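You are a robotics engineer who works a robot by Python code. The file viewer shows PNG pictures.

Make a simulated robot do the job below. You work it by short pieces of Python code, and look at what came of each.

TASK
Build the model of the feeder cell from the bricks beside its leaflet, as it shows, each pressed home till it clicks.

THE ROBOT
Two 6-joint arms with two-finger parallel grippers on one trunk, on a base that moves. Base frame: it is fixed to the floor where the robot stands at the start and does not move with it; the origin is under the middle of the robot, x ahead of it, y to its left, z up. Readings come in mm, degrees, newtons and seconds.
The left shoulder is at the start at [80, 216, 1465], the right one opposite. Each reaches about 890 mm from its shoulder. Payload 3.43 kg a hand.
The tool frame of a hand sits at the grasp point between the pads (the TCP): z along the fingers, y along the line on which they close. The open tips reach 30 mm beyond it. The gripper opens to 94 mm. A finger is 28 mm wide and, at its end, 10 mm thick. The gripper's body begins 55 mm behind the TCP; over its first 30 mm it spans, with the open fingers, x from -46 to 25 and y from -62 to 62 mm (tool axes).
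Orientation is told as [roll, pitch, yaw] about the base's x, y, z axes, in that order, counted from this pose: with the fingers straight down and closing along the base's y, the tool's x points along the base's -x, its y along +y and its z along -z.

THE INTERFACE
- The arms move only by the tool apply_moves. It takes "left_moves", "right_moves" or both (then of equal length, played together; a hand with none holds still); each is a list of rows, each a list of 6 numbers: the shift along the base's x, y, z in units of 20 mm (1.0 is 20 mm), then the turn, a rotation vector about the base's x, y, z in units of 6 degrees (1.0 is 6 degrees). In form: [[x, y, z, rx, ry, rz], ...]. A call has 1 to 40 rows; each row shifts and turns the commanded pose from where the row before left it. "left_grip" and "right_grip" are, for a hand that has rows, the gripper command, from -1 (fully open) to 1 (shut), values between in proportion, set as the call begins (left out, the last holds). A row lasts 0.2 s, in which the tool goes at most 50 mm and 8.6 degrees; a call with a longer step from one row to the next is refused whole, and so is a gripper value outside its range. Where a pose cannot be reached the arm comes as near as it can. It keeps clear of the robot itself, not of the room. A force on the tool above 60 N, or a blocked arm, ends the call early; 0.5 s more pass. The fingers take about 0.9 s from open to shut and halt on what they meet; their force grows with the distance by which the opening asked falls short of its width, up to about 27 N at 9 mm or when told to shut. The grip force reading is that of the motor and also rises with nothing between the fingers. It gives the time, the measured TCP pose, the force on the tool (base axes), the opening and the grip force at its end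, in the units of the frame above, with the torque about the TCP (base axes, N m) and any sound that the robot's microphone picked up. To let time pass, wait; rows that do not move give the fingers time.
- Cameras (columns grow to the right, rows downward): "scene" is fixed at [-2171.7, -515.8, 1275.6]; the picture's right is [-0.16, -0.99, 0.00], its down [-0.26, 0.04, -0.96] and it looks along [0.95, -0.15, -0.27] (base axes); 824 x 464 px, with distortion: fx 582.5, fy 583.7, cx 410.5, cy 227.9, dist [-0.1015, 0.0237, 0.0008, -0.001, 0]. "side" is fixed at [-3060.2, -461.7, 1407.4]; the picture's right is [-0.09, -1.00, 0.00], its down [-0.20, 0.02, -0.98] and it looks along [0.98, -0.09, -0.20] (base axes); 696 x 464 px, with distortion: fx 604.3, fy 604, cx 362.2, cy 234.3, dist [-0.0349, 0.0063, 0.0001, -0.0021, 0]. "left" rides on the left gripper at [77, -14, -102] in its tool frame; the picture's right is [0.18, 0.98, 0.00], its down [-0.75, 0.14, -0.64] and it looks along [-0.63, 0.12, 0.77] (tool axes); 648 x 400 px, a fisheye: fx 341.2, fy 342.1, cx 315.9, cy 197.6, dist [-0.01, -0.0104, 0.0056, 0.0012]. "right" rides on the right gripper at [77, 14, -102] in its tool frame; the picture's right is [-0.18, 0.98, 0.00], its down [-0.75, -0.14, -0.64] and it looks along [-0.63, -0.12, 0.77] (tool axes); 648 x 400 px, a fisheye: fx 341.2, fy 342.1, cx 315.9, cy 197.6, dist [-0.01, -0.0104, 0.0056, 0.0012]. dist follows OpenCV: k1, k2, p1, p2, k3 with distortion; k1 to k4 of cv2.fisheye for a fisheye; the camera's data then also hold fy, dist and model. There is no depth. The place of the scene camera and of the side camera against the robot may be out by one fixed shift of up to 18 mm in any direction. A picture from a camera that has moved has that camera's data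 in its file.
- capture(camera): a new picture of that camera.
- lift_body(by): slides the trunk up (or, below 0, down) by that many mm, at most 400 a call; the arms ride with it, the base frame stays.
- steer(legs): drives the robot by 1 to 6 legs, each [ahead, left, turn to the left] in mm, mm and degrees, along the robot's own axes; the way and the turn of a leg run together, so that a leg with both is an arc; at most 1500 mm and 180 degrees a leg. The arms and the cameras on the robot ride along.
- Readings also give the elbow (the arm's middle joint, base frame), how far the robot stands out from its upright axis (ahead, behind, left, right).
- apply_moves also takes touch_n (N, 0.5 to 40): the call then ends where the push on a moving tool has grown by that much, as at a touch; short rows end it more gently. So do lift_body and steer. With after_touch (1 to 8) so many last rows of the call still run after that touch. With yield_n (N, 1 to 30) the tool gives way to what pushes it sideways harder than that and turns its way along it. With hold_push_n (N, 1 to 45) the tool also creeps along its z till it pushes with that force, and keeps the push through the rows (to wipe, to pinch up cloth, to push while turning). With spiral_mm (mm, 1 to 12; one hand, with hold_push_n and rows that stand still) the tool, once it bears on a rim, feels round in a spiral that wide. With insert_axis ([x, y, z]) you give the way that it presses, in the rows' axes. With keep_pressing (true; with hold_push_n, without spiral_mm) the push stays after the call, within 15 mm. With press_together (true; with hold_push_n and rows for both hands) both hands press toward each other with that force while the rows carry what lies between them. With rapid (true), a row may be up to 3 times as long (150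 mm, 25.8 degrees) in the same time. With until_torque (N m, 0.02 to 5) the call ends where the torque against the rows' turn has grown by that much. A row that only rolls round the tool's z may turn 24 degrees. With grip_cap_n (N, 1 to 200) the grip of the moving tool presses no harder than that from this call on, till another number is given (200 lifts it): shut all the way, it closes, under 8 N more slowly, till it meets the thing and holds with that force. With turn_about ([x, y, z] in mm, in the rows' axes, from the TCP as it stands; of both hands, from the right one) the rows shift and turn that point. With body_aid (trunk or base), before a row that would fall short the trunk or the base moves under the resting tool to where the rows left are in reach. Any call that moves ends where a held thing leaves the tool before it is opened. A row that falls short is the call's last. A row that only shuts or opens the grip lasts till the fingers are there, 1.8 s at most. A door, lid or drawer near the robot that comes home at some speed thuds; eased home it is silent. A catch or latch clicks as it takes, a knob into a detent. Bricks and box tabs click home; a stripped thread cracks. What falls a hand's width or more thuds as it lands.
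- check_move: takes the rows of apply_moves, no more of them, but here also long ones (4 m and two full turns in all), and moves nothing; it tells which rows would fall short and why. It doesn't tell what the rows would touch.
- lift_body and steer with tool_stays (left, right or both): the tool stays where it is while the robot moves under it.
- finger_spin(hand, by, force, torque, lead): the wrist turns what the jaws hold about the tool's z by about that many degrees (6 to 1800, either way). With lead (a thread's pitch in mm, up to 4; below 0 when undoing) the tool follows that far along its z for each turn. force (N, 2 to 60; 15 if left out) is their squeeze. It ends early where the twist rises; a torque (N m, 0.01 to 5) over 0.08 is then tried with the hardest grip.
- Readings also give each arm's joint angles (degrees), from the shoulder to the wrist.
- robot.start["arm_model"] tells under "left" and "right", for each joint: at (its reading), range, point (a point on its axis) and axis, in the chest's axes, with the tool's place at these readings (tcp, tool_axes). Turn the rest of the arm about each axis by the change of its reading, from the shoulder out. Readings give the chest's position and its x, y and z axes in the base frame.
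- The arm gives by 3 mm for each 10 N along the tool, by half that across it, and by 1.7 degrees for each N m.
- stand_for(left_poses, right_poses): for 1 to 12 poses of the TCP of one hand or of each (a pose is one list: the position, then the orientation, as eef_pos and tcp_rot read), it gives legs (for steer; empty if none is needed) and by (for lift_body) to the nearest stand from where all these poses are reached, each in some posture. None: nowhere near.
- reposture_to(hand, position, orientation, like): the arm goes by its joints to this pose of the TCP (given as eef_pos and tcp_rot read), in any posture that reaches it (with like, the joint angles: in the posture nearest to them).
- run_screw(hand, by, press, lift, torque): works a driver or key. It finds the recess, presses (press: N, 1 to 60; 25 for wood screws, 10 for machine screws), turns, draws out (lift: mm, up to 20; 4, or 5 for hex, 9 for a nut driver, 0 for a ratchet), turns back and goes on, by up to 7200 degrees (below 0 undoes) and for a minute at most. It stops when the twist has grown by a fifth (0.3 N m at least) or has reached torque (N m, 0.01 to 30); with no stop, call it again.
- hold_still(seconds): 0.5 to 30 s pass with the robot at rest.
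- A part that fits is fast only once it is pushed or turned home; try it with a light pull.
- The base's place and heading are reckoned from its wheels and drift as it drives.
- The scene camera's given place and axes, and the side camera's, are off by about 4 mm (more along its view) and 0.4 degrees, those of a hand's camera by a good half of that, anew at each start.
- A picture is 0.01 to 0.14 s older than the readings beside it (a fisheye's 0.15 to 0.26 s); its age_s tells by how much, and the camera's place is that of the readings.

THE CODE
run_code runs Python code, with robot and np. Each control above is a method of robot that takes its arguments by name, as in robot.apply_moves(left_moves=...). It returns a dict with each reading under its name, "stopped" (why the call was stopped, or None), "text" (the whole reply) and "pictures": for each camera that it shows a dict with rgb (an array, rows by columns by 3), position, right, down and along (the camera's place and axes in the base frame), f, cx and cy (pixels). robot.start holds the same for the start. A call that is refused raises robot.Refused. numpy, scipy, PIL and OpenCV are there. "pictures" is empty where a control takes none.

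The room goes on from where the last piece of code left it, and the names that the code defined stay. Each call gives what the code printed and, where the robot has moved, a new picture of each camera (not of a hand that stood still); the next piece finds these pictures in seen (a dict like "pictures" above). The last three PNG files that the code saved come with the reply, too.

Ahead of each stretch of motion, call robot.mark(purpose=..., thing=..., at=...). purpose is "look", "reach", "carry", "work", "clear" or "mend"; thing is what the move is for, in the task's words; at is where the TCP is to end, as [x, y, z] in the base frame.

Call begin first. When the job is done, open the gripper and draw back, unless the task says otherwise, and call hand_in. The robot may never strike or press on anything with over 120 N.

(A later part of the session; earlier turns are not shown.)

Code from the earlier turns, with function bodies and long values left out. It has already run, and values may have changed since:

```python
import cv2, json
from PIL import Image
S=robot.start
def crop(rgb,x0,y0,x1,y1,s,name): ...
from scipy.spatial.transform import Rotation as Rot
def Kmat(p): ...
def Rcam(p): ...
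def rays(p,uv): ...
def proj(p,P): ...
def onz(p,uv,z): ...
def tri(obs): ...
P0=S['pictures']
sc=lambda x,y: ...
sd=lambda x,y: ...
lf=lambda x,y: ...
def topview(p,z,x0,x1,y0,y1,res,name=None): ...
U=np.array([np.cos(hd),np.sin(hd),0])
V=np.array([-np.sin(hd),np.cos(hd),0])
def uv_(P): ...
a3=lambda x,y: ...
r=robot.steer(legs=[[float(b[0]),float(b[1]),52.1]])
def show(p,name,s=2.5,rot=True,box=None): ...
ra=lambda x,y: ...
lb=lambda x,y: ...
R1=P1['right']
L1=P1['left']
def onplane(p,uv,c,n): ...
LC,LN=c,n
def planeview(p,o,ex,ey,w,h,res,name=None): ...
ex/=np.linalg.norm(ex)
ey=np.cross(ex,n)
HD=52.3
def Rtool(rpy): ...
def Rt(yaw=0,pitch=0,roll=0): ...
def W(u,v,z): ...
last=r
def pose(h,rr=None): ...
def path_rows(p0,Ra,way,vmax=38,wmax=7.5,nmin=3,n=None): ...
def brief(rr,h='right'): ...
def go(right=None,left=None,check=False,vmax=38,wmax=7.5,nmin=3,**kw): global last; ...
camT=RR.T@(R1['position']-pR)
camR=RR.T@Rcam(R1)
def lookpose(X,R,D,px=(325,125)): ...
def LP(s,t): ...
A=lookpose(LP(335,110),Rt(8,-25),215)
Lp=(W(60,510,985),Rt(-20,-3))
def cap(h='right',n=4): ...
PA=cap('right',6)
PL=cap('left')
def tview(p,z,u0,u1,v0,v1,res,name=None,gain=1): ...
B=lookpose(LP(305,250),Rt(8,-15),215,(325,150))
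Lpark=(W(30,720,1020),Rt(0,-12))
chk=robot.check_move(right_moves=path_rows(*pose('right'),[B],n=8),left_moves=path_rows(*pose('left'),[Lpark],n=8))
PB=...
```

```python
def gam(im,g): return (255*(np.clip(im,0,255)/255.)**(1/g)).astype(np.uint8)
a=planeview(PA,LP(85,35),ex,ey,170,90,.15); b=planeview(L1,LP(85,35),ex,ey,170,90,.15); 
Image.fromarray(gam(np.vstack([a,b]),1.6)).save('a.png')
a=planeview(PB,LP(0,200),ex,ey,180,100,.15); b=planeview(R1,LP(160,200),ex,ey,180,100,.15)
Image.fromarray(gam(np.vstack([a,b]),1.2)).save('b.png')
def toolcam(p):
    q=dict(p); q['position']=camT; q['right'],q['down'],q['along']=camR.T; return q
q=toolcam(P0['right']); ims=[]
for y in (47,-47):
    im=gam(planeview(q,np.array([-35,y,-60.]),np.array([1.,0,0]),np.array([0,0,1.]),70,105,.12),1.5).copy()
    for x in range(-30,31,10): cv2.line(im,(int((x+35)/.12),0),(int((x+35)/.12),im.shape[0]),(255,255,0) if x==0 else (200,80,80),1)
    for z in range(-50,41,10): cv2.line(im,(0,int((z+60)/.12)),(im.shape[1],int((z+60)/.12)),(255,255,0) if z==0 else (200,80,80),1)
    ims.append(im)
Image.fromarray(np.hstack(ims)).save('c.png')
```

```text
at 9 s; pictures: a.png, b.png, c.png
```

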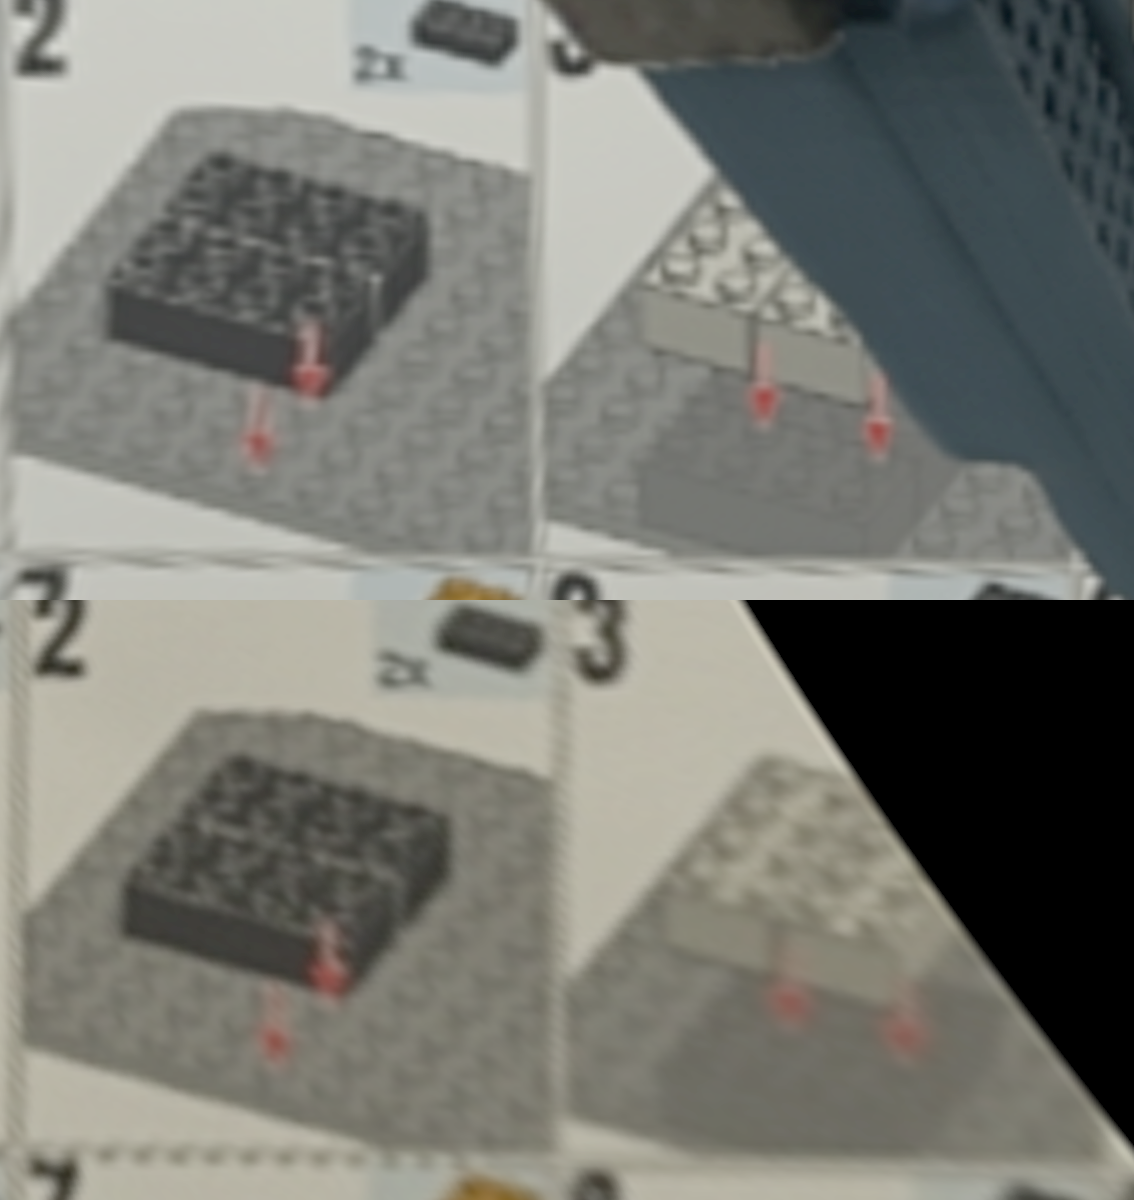

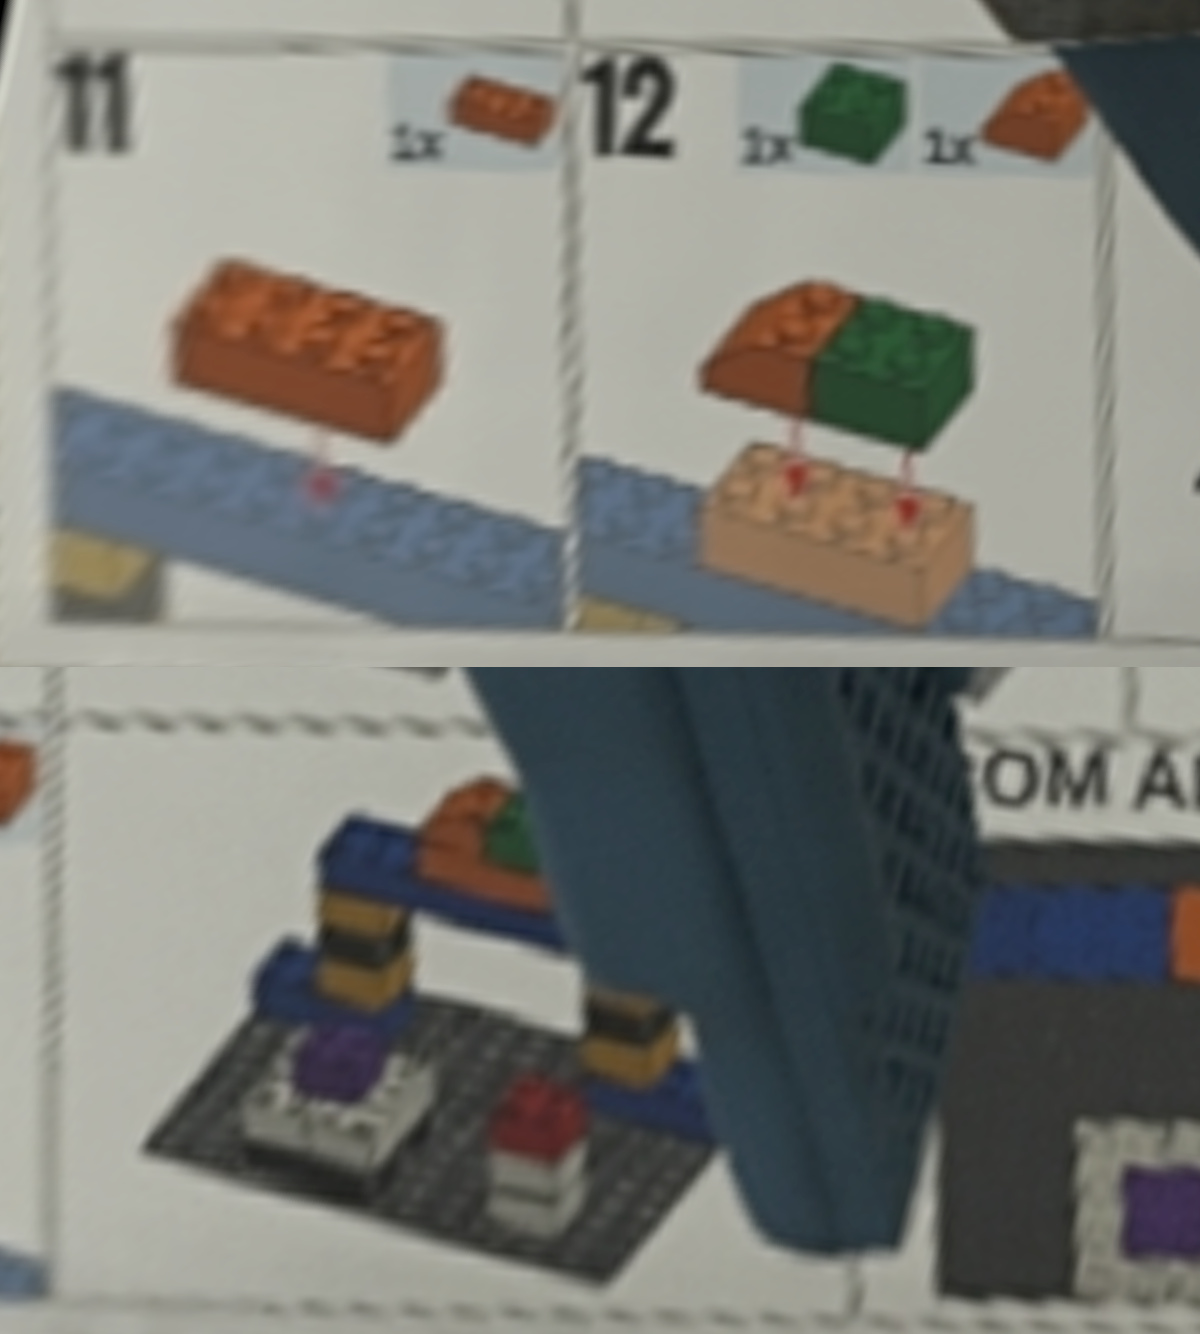

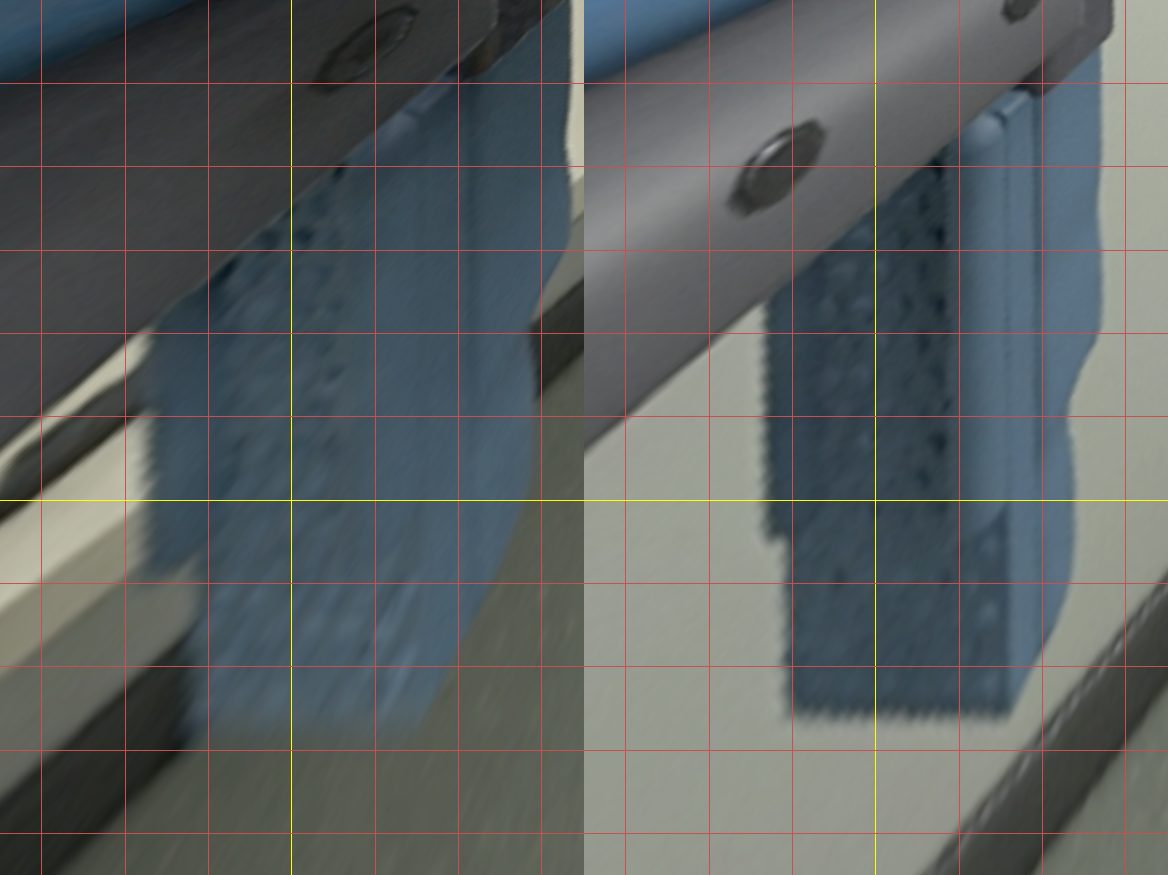

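```python
for rr,p in ((S,P0['right']),(r,R1),(last,PB)):
    a,b=pose('right',rr); print(b.T@(p['position']-a), np.degrees(Rot.from_matrix((b.T@Rcam(p))@camR.T).as_rotvec()))
import time,os
print(os.cpu_count())
from scipy import ndimage as ndi
def Rz(a): a=np.radians(a); c,s=np.cos(a),np.sin(a); return np.array([[c,-s,0],[s,c,0],[0,0,1.]])
SH=1.7; SR=2.4
def Obj(nx,ny,pos,R,h=9.6,slope=False,name=''):
    return dict(nx=nx,ny=ny,pos=np.array(pos,float),R=np.array(R,float),h=h,slope=slope,name=name)
def cast(o,org,D):
    """local frame: origin at the middle of the underside. returns t, class, azimuth, aux"""
    O=((org-o['pos'])@o['R']).astype(np.float32); d=D@o['R'].astype(np.float32)
    hx,hy,h=o.get('hx',o['nx']*4-.1),o.get('hy',o['ny']*4-.1),o['h']
    inv=1/np.where(np.abs(d)<1e-7,1e-7,d)
    t1=(np.array([-hx,-hy,0],np.float32)-O)*inv; t2=(np.array([hx,hy,h],np.float32)-O)*inv
    tn=np.minimum(t1,t2); tf=np.maximum(t1,t2).min(1); ax=tn.argmax(1); t=tn.max(1)
    cls=np.where(ax==2,0,np.where(ax==0,1+(d[:,0]>0),3+(d[:,1]>0))).astype(np.int8)
    if o['slope']:   # slope falls toward local -x
        n=np.array([-1,0,1.],np.float32); dn=d@n; ts=(h-O@n)/np.where(np.abs(dn)<1e-7,1e-7,dn)
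        en=(dn<0)&(ts>t); t=np.where(en,ts,t); cls[en]=7; tf=np.where(dn>0,np.minimum(tf,ts),tf)
    t=np.where((t<tf)&(t>0),t,np.inf).astype(np.float32)
    az=np.zeros(len(d),np.float32); aux=np.zeros(len(d),np.float32)
    if o['nx']:
        ta=(h+SH-O[2])*inv[:,2]; tb=(h-O[2])*inv[:,2]; tm=(ta+tb)/2
        cx=(np.clip(np.floor((O[0]+tm*d[:,0])/8+o['nx']/2),1 if o['slope'] else 0,o['nx']-1)-o['nx']/2+.5)*8
        cy=(np.clip(np.floor((O[1]+tm*d[:,1])/8+o['ny']/2),0,o['ny']-1)-o['ny']/2+.5)*8
        px=O[0]+ta*d[:,0]-cx; py=O[1]+ta*d[:,1]-cy
        top=px*px+py*py<SR*SR
        a=d[:,0]**2+d[:,1]**2+1e-9; b=px*d[:,0]+py*d[:,1]; c=px*px+py*py-SR*SR; disc=b*b-a*c
        s=(-b-np.sqrt(np.maximum(disc,0)))/a
        side=(~top)&(disc>0)&(s>0)&(s<tb-ta)
        qx=px+(tb-ta)*d[:,0]; qy=py+(tb-ta)*d[:,1]
        aux=np.exp(-np.maximum(np.hypot(qx,qy)-SR,0)/.9); az=np.arctan2(qy,qx)
        az=np.where(side,np.arctan2(py+s*d[:,1],px+s*d[:,0]),np.where(top,np.arctan2(py,px),az))
        aux=np.where(top,np.clip(np.hypot(px,py)/SR,0,1)**6,aux)
        t=np.where(top,ta,np.where(side,ta+s,t)); cls[top]=5; cls[side]=6
    zz=O[2]+np.where(np.isfinite(t),t,0)*d[:,2]
    aux=np.where((cls>=1)&(cls<=4),zz/h-.5,aux)
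    return t,cls,az,aux
def corners(o,m=0):
    hx,hy=o.get('hx',o['nx']*4-.1)+m,o.get('hy',o['ny']*4-.1)+m
    return o['pos']+np.array([[sx*hx,sy*hy,z] for z in(0,o['h']) for sx,sy in((-1,-1),(1,-1),(1,1),(-1,1))])@o['R'].T
_rc={}
def camrays(p,box,ss):
    x0,y0,x1,y1=box
    if ss not in _rc:
        xs=(np.arange(648*ss)+.5)/ss-.5; ys=(np.arange(400*ss)+.5)/ss-.5; X,Y=np.meshgrid(xs,ys)
        q=dict(p); q['right'],q['down'],q['along']=np.eye(3)
        _rc[ss]=rays(q,np.c_[X.ravel(),Y.ravel()]).reshape(400*ss,648*ss,3).astype(np.float32)
    return _rc[ss][y0*ss:y1*ss,x0*ss:x1*ss].reshape(-1,3)@Rcam(p).T.astype(np.float32)
def roi(p,objs,m=3):
    P=np.vstack([corners(o,m) for o in objs]); P=np.vstack([P,P+[0,0,2],(P+np.roll(P,1,0))/2]); uv=proj(p,P)
    a=np.floor(uv.min(0)).astype(int)-2; b=np.ceil(uv.max(0)).astype(int)+3
    return max(a[0],0),max(a[1],0),min(b[0],648),min(b[1],400)
def basis(p,objs,casts,shape,ss,sig,D,ground):
    T=np.stack([c[0] for c in casts]); idx=T.argmin(0); bg=~np.isfinite(T.min(0)); H,Wd=shape
    yy,xx=np.mgrid[0:H,0:Wd]; xx=(xx/Wd-.5).astype(np.float32); yy=(yy/H-.5).astype(np.float32)
    def dn(a): return cv2.GaussianBlur(cv2.resize(a.astype(np.float32).reshape(H*ss,Wd*ss),(Wd,H),interpolation=cv2.INTER_AREA),(0,0),sig)
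    b=dn(bg); Bs=[b,b*xx,b*yy,b*xx*xx,b*yy*yy,b*xx*yy]; cov=[]
    for i,(o,(t,cls,az,aux)) in enumerate(zip(objs,casts)):
        m=(idx==i)&~bg; cov.append(dn(m))
        if o.get('mask'): continue
        for k in (0,1,2,3,4,5,6,7):
            if k==7 and not o['slope']: continue
            mk=m&(cls==k); b=dn(mk); Bs.append(b)
            if k==0: Bs+=[b*xx,b*yy,dn(mk*aux)]+([b*xx*xx,b*yy*yy,b*xx*yy] if o['nx']*o['ny']>30 else [])
            elif k<5: Bs+=[dn(mk*aux)]
            elif k==5: Bs+=[b*xx,b*yy]
            elif k==6: Bs+=[dn(mk*np.cos(az)),dn(mk*np.sin(az)),dn(mk*np.cos(2*az)),dn(mk*np.sin(2*az))]
        if o.get('halo') and ground is not None:
            tg=(ground-p['position'][2])/D[:,2]; G=(p['position']+D*tg[:,None]-o['pos'])@o['R']
            e=np.hypot(np.maximum(np.abs(G[:,0])-o['nx']*4,0),np.maximum(np.abs(G[:,1])-o['ny']*4,0))
            Bs+=[dn(bg*np.exp(-e/6))]
    return np.stack([b.ravel() for b in Bs],1),cov
def moved(o,dof,x):
    o=dict(o); dp=np.zeros(3); dr=np.zeros(3)
    for k,v in zip(dof,x):
        if k in'xyz': dp['xyz'.index(k)]=v
        else: dr['abc'.index(k)]=v
    o['pos']=o['pos']+dp; o['R']=Rot.from_rotvec(np.radians(dr)).as_matrix()@o['R']; return o
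def fit(p,objs,free,dof='xyc',box=None,iters=(2.,1.4,1.,.8,.8,.8),ss=3,valid=None,ground=None,name=None,prior=None,zoom=None):
    """objs[free] (list of indices) move together as one body about the first one's origin"""
    objs=list(objs); box=box or roi(p,[objs[i] for i in free]); x0,y0,x1,y1=box; shape=(y1-y0,x1-x0)
    D=camrays(p,box,ss); org=p['position']; img0=p.get('f32',p['rgb'].astype(np.float32))
    casts=[cast(o,org,D) for o in objs]; tot=np.zeros(len(dof))
    def mv(x):
        o0=objs[free[0]]; n0=moved(o0,dof,x); dR=n0['R']@o0['R'].T; new=list(objs); cs=list(casts)
        for i in free:
            o=dict(objs[i]); o['pos']=n0['pos']+dR@(o['pos']-o0['pos']); o['R']=dR@o['R']; new[i]=o; cs[i]=cast(o,org,D)
        return new,cs
    size=max(objs[free[0]]['nx'],objs[free[0]]['ny'])*4
    for sig in iters:
        ex_=np.sqrt(max(sig**2-.64,0))
        img=(cv2.GaussianBlur(img0,(0,0),ex_) if ex_>.1 else img0)[y0:y1,x0:x1].reshape(-1,3)
        Bm,cov=basis(p,objs,casts,shape,ss,sig,D,ground)
        w0=np.ones(shape,np.float32) if valid is None else valid[y0:y1,x0:x1].astype(np.float32)
        for o,c in zip(objs,cov):
            if o.get('mask'): w0=w0*(cv2.dilate(c,np.ones((3,3)))<.05)
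        near=cv2.dilate(sum(cov[i] for i in free),np.ones((11,11)))>.05
        w0=(w0*near).ravel(); w=w0.copy()
        for _ in range(3):
            Bw=Bm*w[:,None]; coef=np.linalg.solve((Bw.T@Bm).astype(float)+1e-2*np.eye(Bm.shape[1]),(Bw.T@img).astype(float))
            res=img-Bm@coef; e=np.linalg.norm(res,axis=1); s=max(np.median(e[w0>0])*3,6); w=(w0/(1+(e/s)**2)).astype(np.float32)
        J=[]
        for k in range(len(dof)):
            st=np.zeros(len(dof)); st[k]=.25 if dof[k] in'xyz' else np.degrees(.25/size)
            Ms=[basis(p,*mv(sg*st),shape,ss,sig,D,ground)[0]@coef for sg in(1,-1)]
            j=(Ms[0]-Ms[1])/(2*st[k]); Bw=Bm*w[:,None]
            j=j-Bm@np.linalg.solve((Bw.T@Bm).astype(float)+1e-2*np.eye(Bm.shape[1]),Bw.T@j); J.append(j.ravel())
        J=np.array(J).T; w3=np.repeat(w,3); Hs=J.T@(J*w3[:,None]); g=J.T@(w3*res.ravel()); s2=(w3*res.ravel()**2).sum()/w3.sum()*12
        if prior is not None:
            pw=s2/np.array(prior,float)**2; Hs=Hs+np.diag(pw); g=g-pw*tot
        dx=np.linalg.solve(Hs+1e-6*np.eye(len(dof)),g); tot+=dx
        objs,casts=mv(dx)
    sd=np.sqrt(np.diag(np.linalg.inv(Hs+1e-6*np.eye(len(dof))))*s2)
    info=dict(tot=tot,last=dx,sd=sd,rms=float(np.sqrt(s2/12)))
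    if name is not None:
        z=zoom or max(2,min(8,int(600/shape[1])))
        up=lambda a:cv2.resize(gam(a,1.5),None,fx=z,fy=z,interpolation=cv2.INTER_CUBIC)
        A_=up(img0[y0:y1,x0:x1]); M_=up(((Bm@coef)*(w0[:,None]>0)).reshape(*shape,3)); O_=A_.copy()
        for i in free: wire(O_,p,objs[i],box,z)
        info['img']=np.hstack([O_[::-1,::-1],M_[::-1,::-1]])
        if name: Image.fromarray(info['img']).save(name)
    return objs,info
def wire(im,p,o,box,z,col=(0,255,255)):
    c=corners(o)
    def pl(P,closed=False):
        uv=(proj(p,P)-box[:2]+.5)*z-.5; cv2.polylines(im,[np.round(uv*16).astype(np.int32)],closed,col,1,cv2.LINE_AA,4)
    cam=p['position']
    for i in range(4):
        j=(i+1)%4; pl(np.linspace(c[4+i],c[4+j],8))
        m=(c[i]+c[j])/2
        if (m-o['pos'])@(cam-m)>0: pl(np.linspace(c[i],c[j],8)); pl(c[[i,4+i]]); pl(c[[j,4+j]])
    a=np.linspace(0,2*np.pi,16)
    for i in range(1 if o['slope'] else 0,o['nx']):
        for j in range(o['ny']):
            if o['nx']*o['ny']>30 and (i+j)%3: continue
            pl(o['pos']+np.c_[(i-o['nx']/2+.5)*8+SR*np.cos(a),(j-o['ny']/2+.5)*8+SR*np.sin(a),np.full(16,o['h']+SH)]@o['R'].T)
def yawof(o): return (np.degrees(np.arctan2(o['R'][1,0],o['R'][0,0]))-HD+180)%360-180
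def desc(o): return f"uvz {uv_(o['pos'])[0]} yaw {yawof(o):.2f} tilt {np.degrees([o['R'][:,2]@U,o['R'][:,2]@V])}"
# plate: local x = leaflet's right, local y = away from the robot
plate=Obj(14,10,W(129.5,241.5,800.5),Rz(HD-90-2),h=3.2)
t0=time.time()
o,i1=fit(PB,[plate],[0],'xyzc',name='a.png',iters=(2,2,1.4,1,.8,.8,.8)); print(desc(o[0]),{k:v for k,v in i1.items() if k!='img'},time.time()-t0)
o2,i1=fit(R1,[o[0]],[0],'xyzc',name='b.png',iters=(1.4,1,.8,.8,.8)); print(desc(o2[0]),{k:v for k,v in i1.items() if k!='img'},time.time()-t0)
```

```text
[  76.68   14.8  -101.77] [ 0.08 -0.07 -0.06]
[  76.24   13.93 -101.2 ] [-0. -0.  0.]
[  77.05   13.24 -101.81] [ 0.08  0.01 -0.01]
2
uvz [130.36 242.81 800.58] yaw -91.97 tilt [0. 0.] {'tot': array([-0.51,  1.48,  0.08,  0.03]), 'last': array([-0.01,  0.04, -0.04,  0.  ]), 'sd': array([0.02, 0.04, 0.05, 0.02]), 'rms': 3.065959304743159} 4.643536329269409
uvz [132.08 242.01 800.17] yaw -92.16 tilt [0. 0.] {'tot': array([ 1.68,  0.86, -0.41, -0.18]), 'last': array([ 0.07,  0.06, -0.04,  0.03]), 'sd': array([0.03, 0.03, 0.04, 0.04]), 'rms': 4.380791945462928} 5.878755331039429
at 9 s; pictures: a.png, b.png
```

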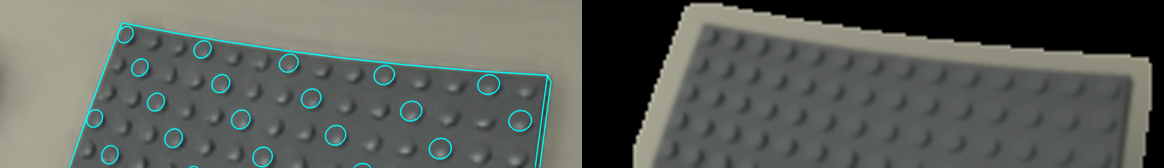

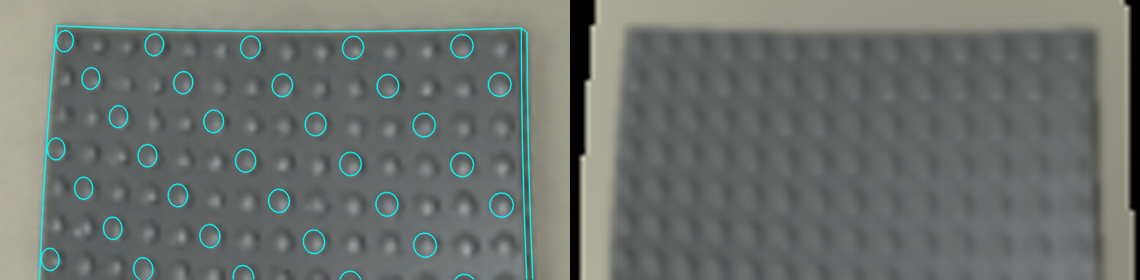

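```python
plate=o[0]
def grid(im,u0,u1,v0,v1,res,step=50):
    im=im.copy()
    for u in range(int(np.ceil(u0/step))*step,u1,step):
        y=int((u1-u)/res); cv2.line(im,(0,y),(12,y),(255,0,0),1); cv2.putText(im,str(u),(14,y+4),0,.45,(255,255,0),1)
    for v in range(int(np.ceil(v0/step))*step,v1,step):
        x=int((v1-v)/res); cv2.line(im,(x,0),(x,12),(255,0,0),1); cv2.putText(im,str(v),(x-12,26),0,.45,(255,255,0),1)
    return im
a=grid(tview(P0['left'],808,-20,200,-20,540,.4),-20,200,-20,540,.4)
b=grid(tview(R1,808,-20,200,-20,540,.4),-20,200,-20,540,.4)
Image.fromarray(np.vstack([a,b])).save('a.png')
PL2=seen['left'] if 'left' in seen else last['pictures']['left']
a=grid(tview(PL,808,-20,300,-20,540,.4),-20,300,-20,540,.4)
Image.fromarray(a).save('b.png')
```

```text
at 9 s; pictures: a.png, b.png
```

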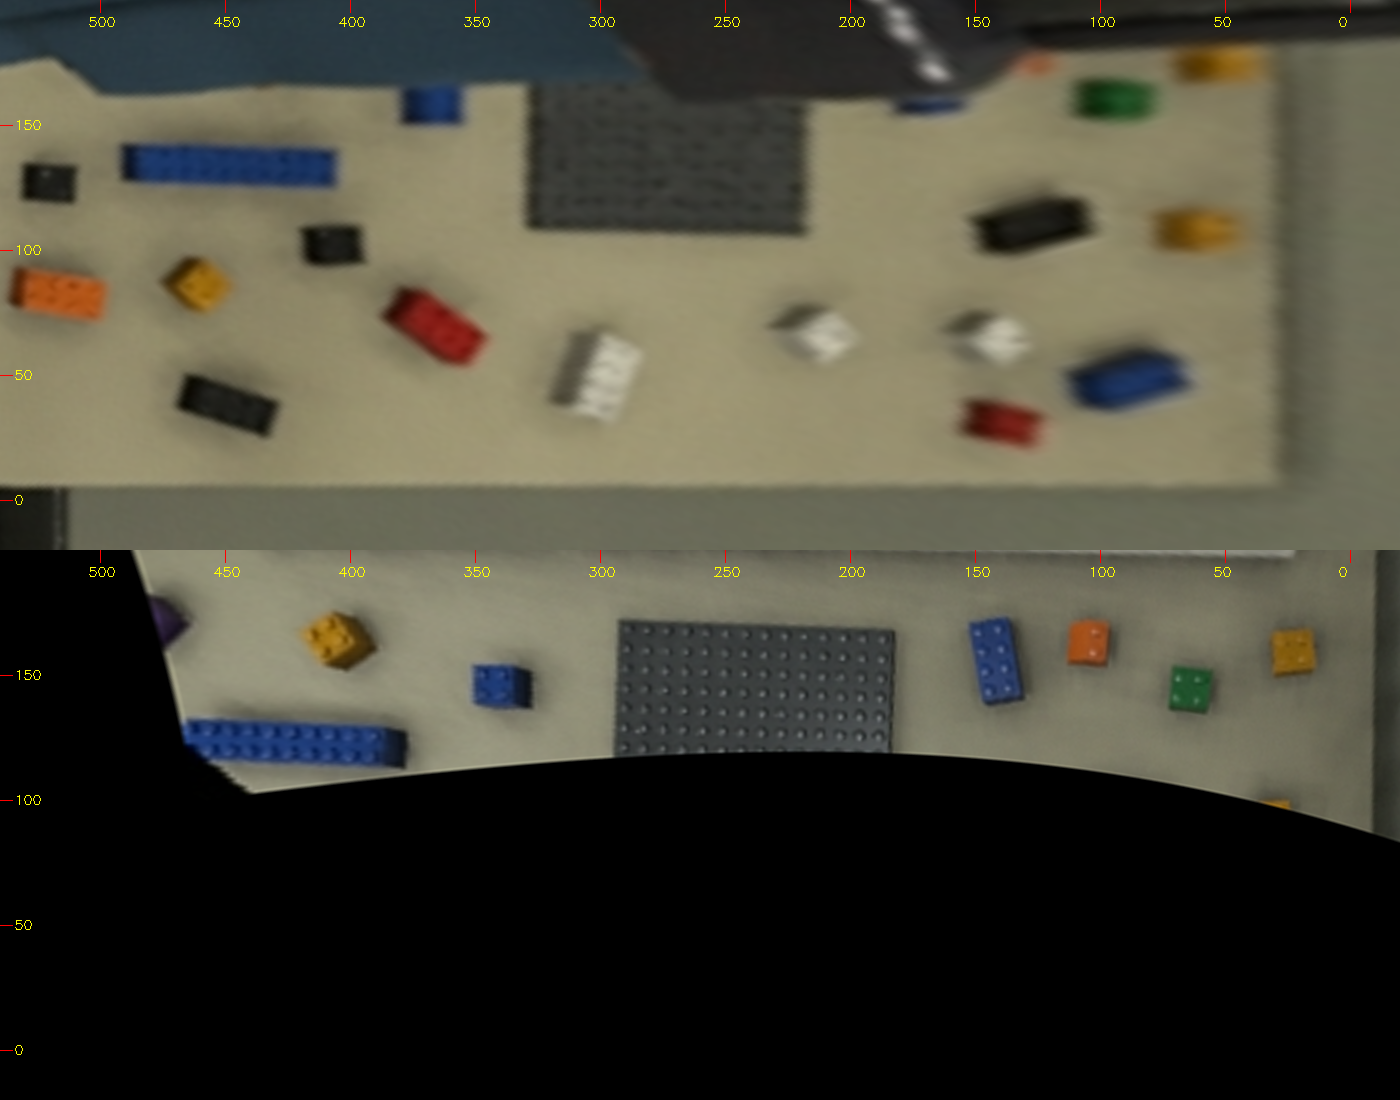

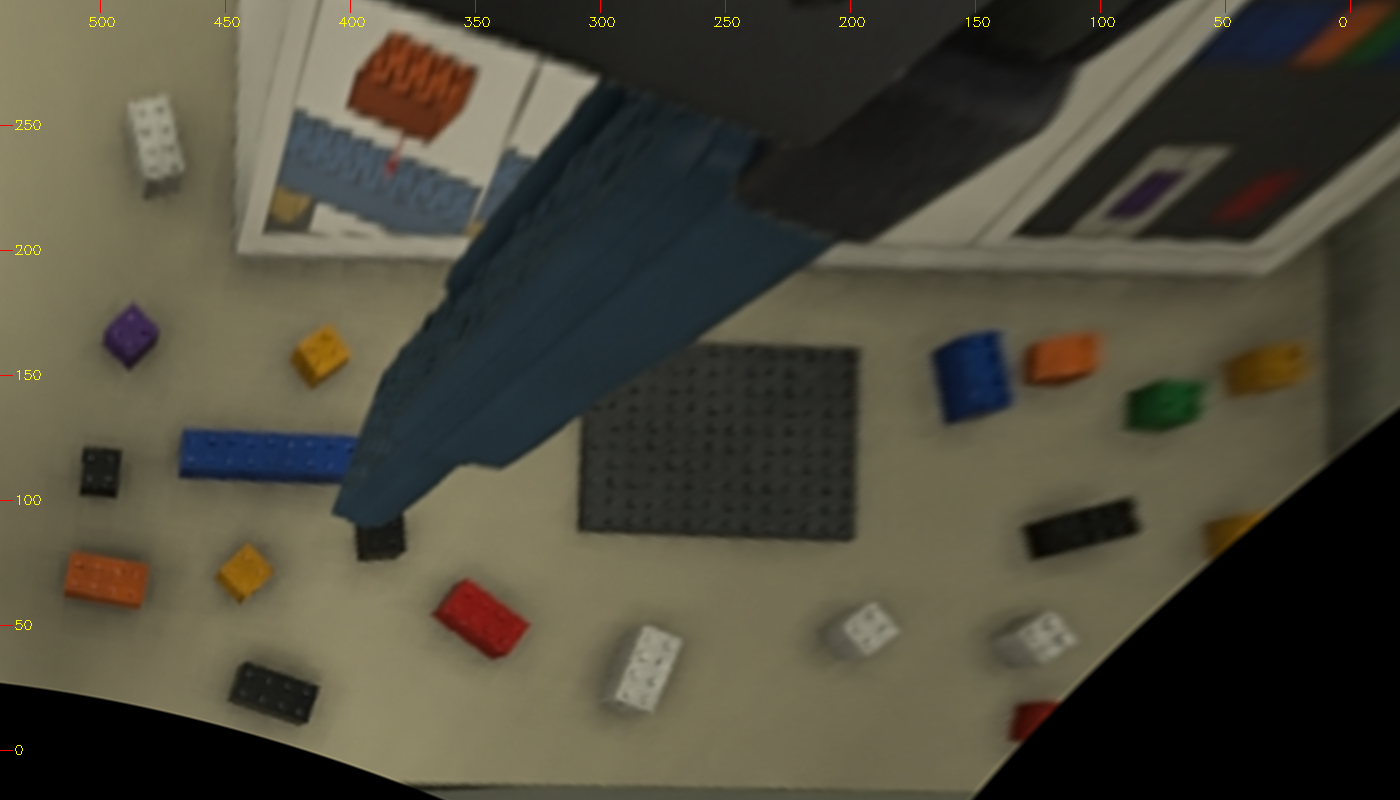

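```python
def gw(w): return float(np.clip(1-2*w/94,-1,1))
TZ=800.4
hov=(W(96,99,TZ+32+35),Rt(15))
robot.mark(purpose='reach',thing='first black 2x4 brick',at=hov[0].round().tolist())
last=robot.lift_body(by=-120,tool_stays='right'); brief(last); brief(last,'left'); print(last['chest position'])
go(right=[(W(120,110,900),Rt(13,-4)),hov],right_grip=gw(54))
p=cap(); Q1=p
show(p,'a.png',2.5,True,(0,0,648,280))
```

```text
right uvz [172.79 130.64 917.8 ] rpy 0.0 -14.8 7.6 F [0.3, 0.2, 0.1] M [0.0, -0.01, 0.0] w 94.0 0.1 stop None []
left uvz [ 28.85 719.95 901.3 ] rpy 0.0 -12.0 0.1 F [-0.3, -1.0, 0.4] M [0.0, -0.01, 0.01] w 94.1 0.0 stop None []
[500.2, -583.3, 1344.6]
right uvz [ 95.6   98.54 866.8 ] rpy 0.2 -0.4 15.3 F [0.1, 0.4, -0.4] M [0.02, 0.03, 0.03] w 53.7 0.1 stop None ["right joints allow a turn about the tool's z of: [210.0, -130.0]"]
at 13 s; pictures: scene, right, left, side, a.png
```

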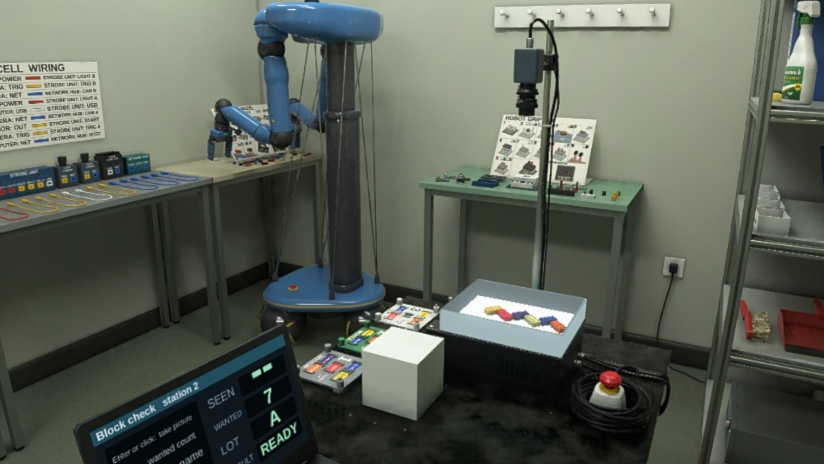

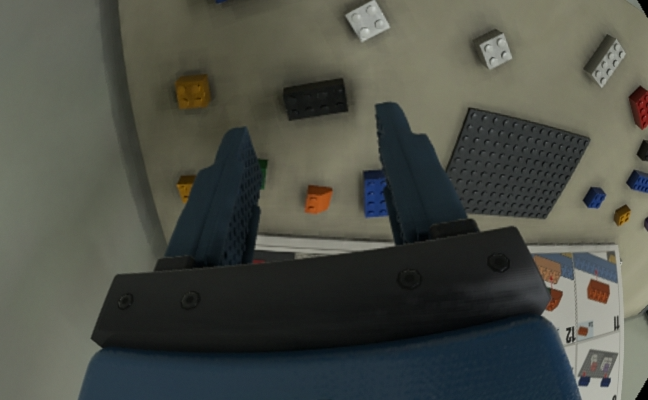

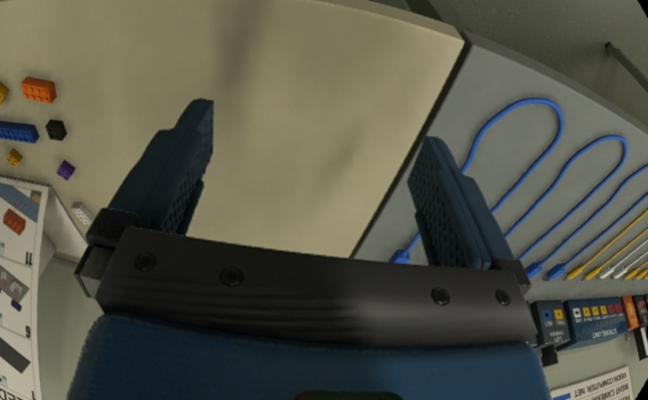

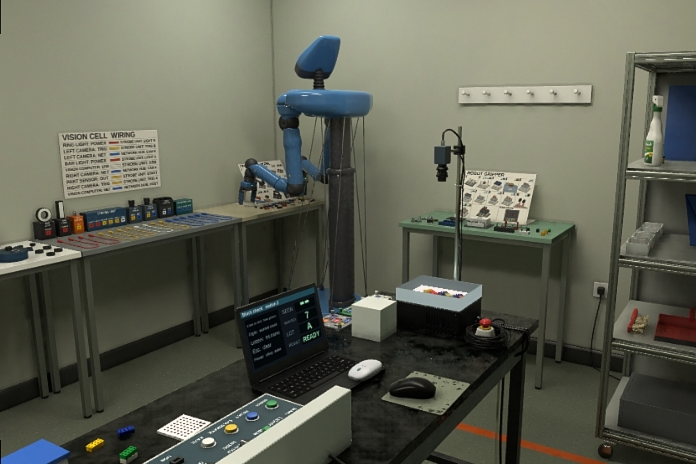

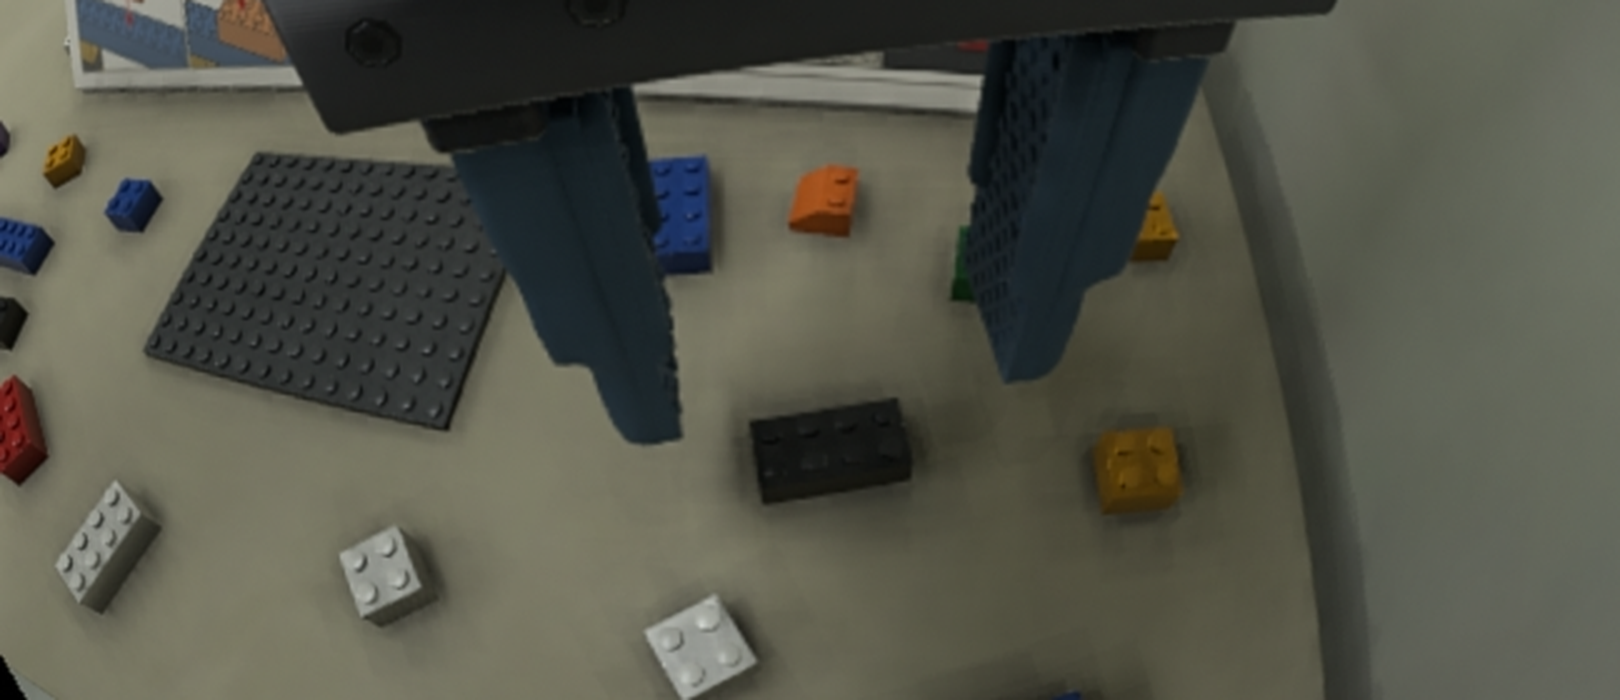

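```python
def brick(nx,ny,u,v,yaw,z=None,**k):
    o=Obj(nx,ny,W(u,v,TZ if z is None else z),Rz(HD-90+yaw),**k); o['halo']=True; return o
def pr(i): return {k:(np.round(v,2) if k!='rms' else round(v,1)) for k,v in i.items() if k!='img'}
ims=[]
for b in (brick(4,2,96,99,15),brick(2,2,54,186,35),brick(2,2,50,116,35),brick(2,2,93,28,5)):
    o,i=fit(Q1,[b],[0],'xyc',name='',ground=TZ,iters=(3,3,2,2,1.4,1,.8,.8),zoom=6); print(desc(o[0]),pr(i)); ims.append(i['img'])
    o,i=fit(Q1,o,[0],'xyzc',ground=TZ,iters=(.8,)*5); print('   ',desc(o[0]),pr(i))
def stack(ims,name):
    w=max(a.shape[1] for a in ims); Image.fromarray(np.vstack([np.pad(a,((0,4),(0,w-a.shape[1]),(0,0))) for a in ims])).save(name)
stack(ims,'a.png')
def zoomgrid(p,box,z=12,g=1.5):
    x0,y0,x1,y1=box; a=cv2.resize(gam(p.get('f32',p['rgb'])[y0:y1,x0:x1],g),None,fx=z,fy=z,interpolation=cv2.INTER_CUBIC)
    for x in range((x0//10+1)*10,x1,10):
        X=int((x-x0+.5)*z); cv2.line(a,(X,0),(X,10),(255,0,0),1); cv2.putText(a,str(x),(X-12,24),0,.4,(255,255,0),1)
    for y in range((y0//10+1)*10,y1,10):
        Y=int((y-y0+.5)*z); cv2.line(a,(0,Y),(10,Y),(255,0,0),1); cv2.putText(a,str(y),(12,Y+4),0,.4,(255,255,0),1)
    return a
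stack([np.hstack([zoomgrid(Q1,(215,120,275,220),6),zoomgrid(Q1,(365,95,425,195),6),zoomgrid(P0['right'],(175,125,235,225),6),zoomgrid(P0['right'],(405,90,465,190),6)])],'b.png')
vm=np.ones((400,648),bool); cv2.fillPoly(vm.view(np.uint8),[np.array([[400,100],[430,130],[475,215],[480,240],[380,240]])],0)
o,i=fit(Q1,[plate],[0],'xyzc',name='c.png',valid=vm,iters=(2,1.4,1,.8,.8)); print(desc(o[0]),pr(i))
o,i=fit(Q1,o,[0],'xyzabc',valid=vm,iters=(.8,.8,.8,.8)); print(desc(o[0]),pr(i))
```

```text
uvz [ 94.5   99.33 800.4 ] yaw -72.75 tilt [0. 0.] {'tot': array([-1.18, -0.99,  2.25]), 'last': array([ 0.02, -0.01,  0.11]), 'sd': array([0.05, 0.05, 0.22]), 'rms': 5.2}
    uvz [ 94.34  99.35 800.73] yaw -72.14 tilt [0. 0.] {'tot': array([-0.11, -0.11,  0.33,  0.61]), 'last': array([-0.06, -0.03,  0.13,  0.23]), 'sd': array([0.09, 0.14, 0.31, 0.22]), 'rms': 5.2}
uvz [ 48.52 182.02 800.4 ] yaw -55.92 tilt [0. 0.] {'tot': array([-0.2 , -6.77, -0.92]), 'last': array([ 0.1 , -0.01, -0.51]), 'sd': array([0.08, 0.08, 0.61]), 'rms': 12.9}
    uvz [ 49.47 183.12 797.68] yaw -56.99 tilt [0. 0.] {'tot': array([-0.29,  1.42, -2.72, -1.07]), 'last': array([-0.  ,  0.16, -0.32,  0.04]), 'sd': array([0.15, 0.21, 0.4 , 0.56]), 'rms': 14.2}
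uvz [ 44.77 116.84 800.4 ] yaw -52.26 tilt [0. 0.] {'tot': array([-3.86, -3.62,  2.74]), 'last': array([-0.51, -0.09,  0.33]), 'sd': array([0.08, 0.07, 0.52]), 'rms': 16.3}
    uvz [ 43.79 118.61 797.86] yaw -52.78 tilt [0. 0.] {'tot': array([-2.  ,  0.3 , -2.54, -0.53]), 'last': array([-0.3 , -0.06, -0.2 , -0.33]), 'sd': array([0.04, 0.07, 0.26, 0.25]), 'rms': 7.4}
uvz [ 90.01  30.03 800.4 ] yaw -87.26 tilt [0. 0.] {'tot': array([-3.43, -1.12, -2.26]), 'last': array([-0.32, -0.02, -0.55]), 'sd': array([0.11, 0.11, 0.89]), 'rms': 5.9}
    uvz [ 89.83  31.05 799.  ] yaw -89.77 tilt [0. 0.] {'tot': array([-0.92,  0.47, -1.4 , -2.52]), 'last': array([ 0.07,  0.12, -0.72, -0.34]), 'sd': array([0.32, 0.12, 0.57, 0.78]), 'rms': 5.4}
uvz [130.94 243.41 796.08] yaw -91.32 tilt [0. 0.] {'tot': array([-0.12,  0.82, -4.49,  0.66]), 'last': array([-0.07,  0.2 , -0.63,  0.06]), 'sd': array([0.06, 0.12, 0.12, 0.06]), 'rms': 7.4}
uvz [130.18 242.83 794.9 ] yaw -91.28 tilt [0.8  0.38] {'tot': array([-0.01, -0.96, -1.19, -0.86,  0.19,  0.04]), 'last': array([-0.02, -0.09, -0.34, -0.13,  0.15, -0.06]), 'sd': array([0.04, 0.07, 0.08, 0.06, 0.06, 0.04]), 'rms': 6.0}
at 13 s; pictures: a.png, b.png, c.png
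```

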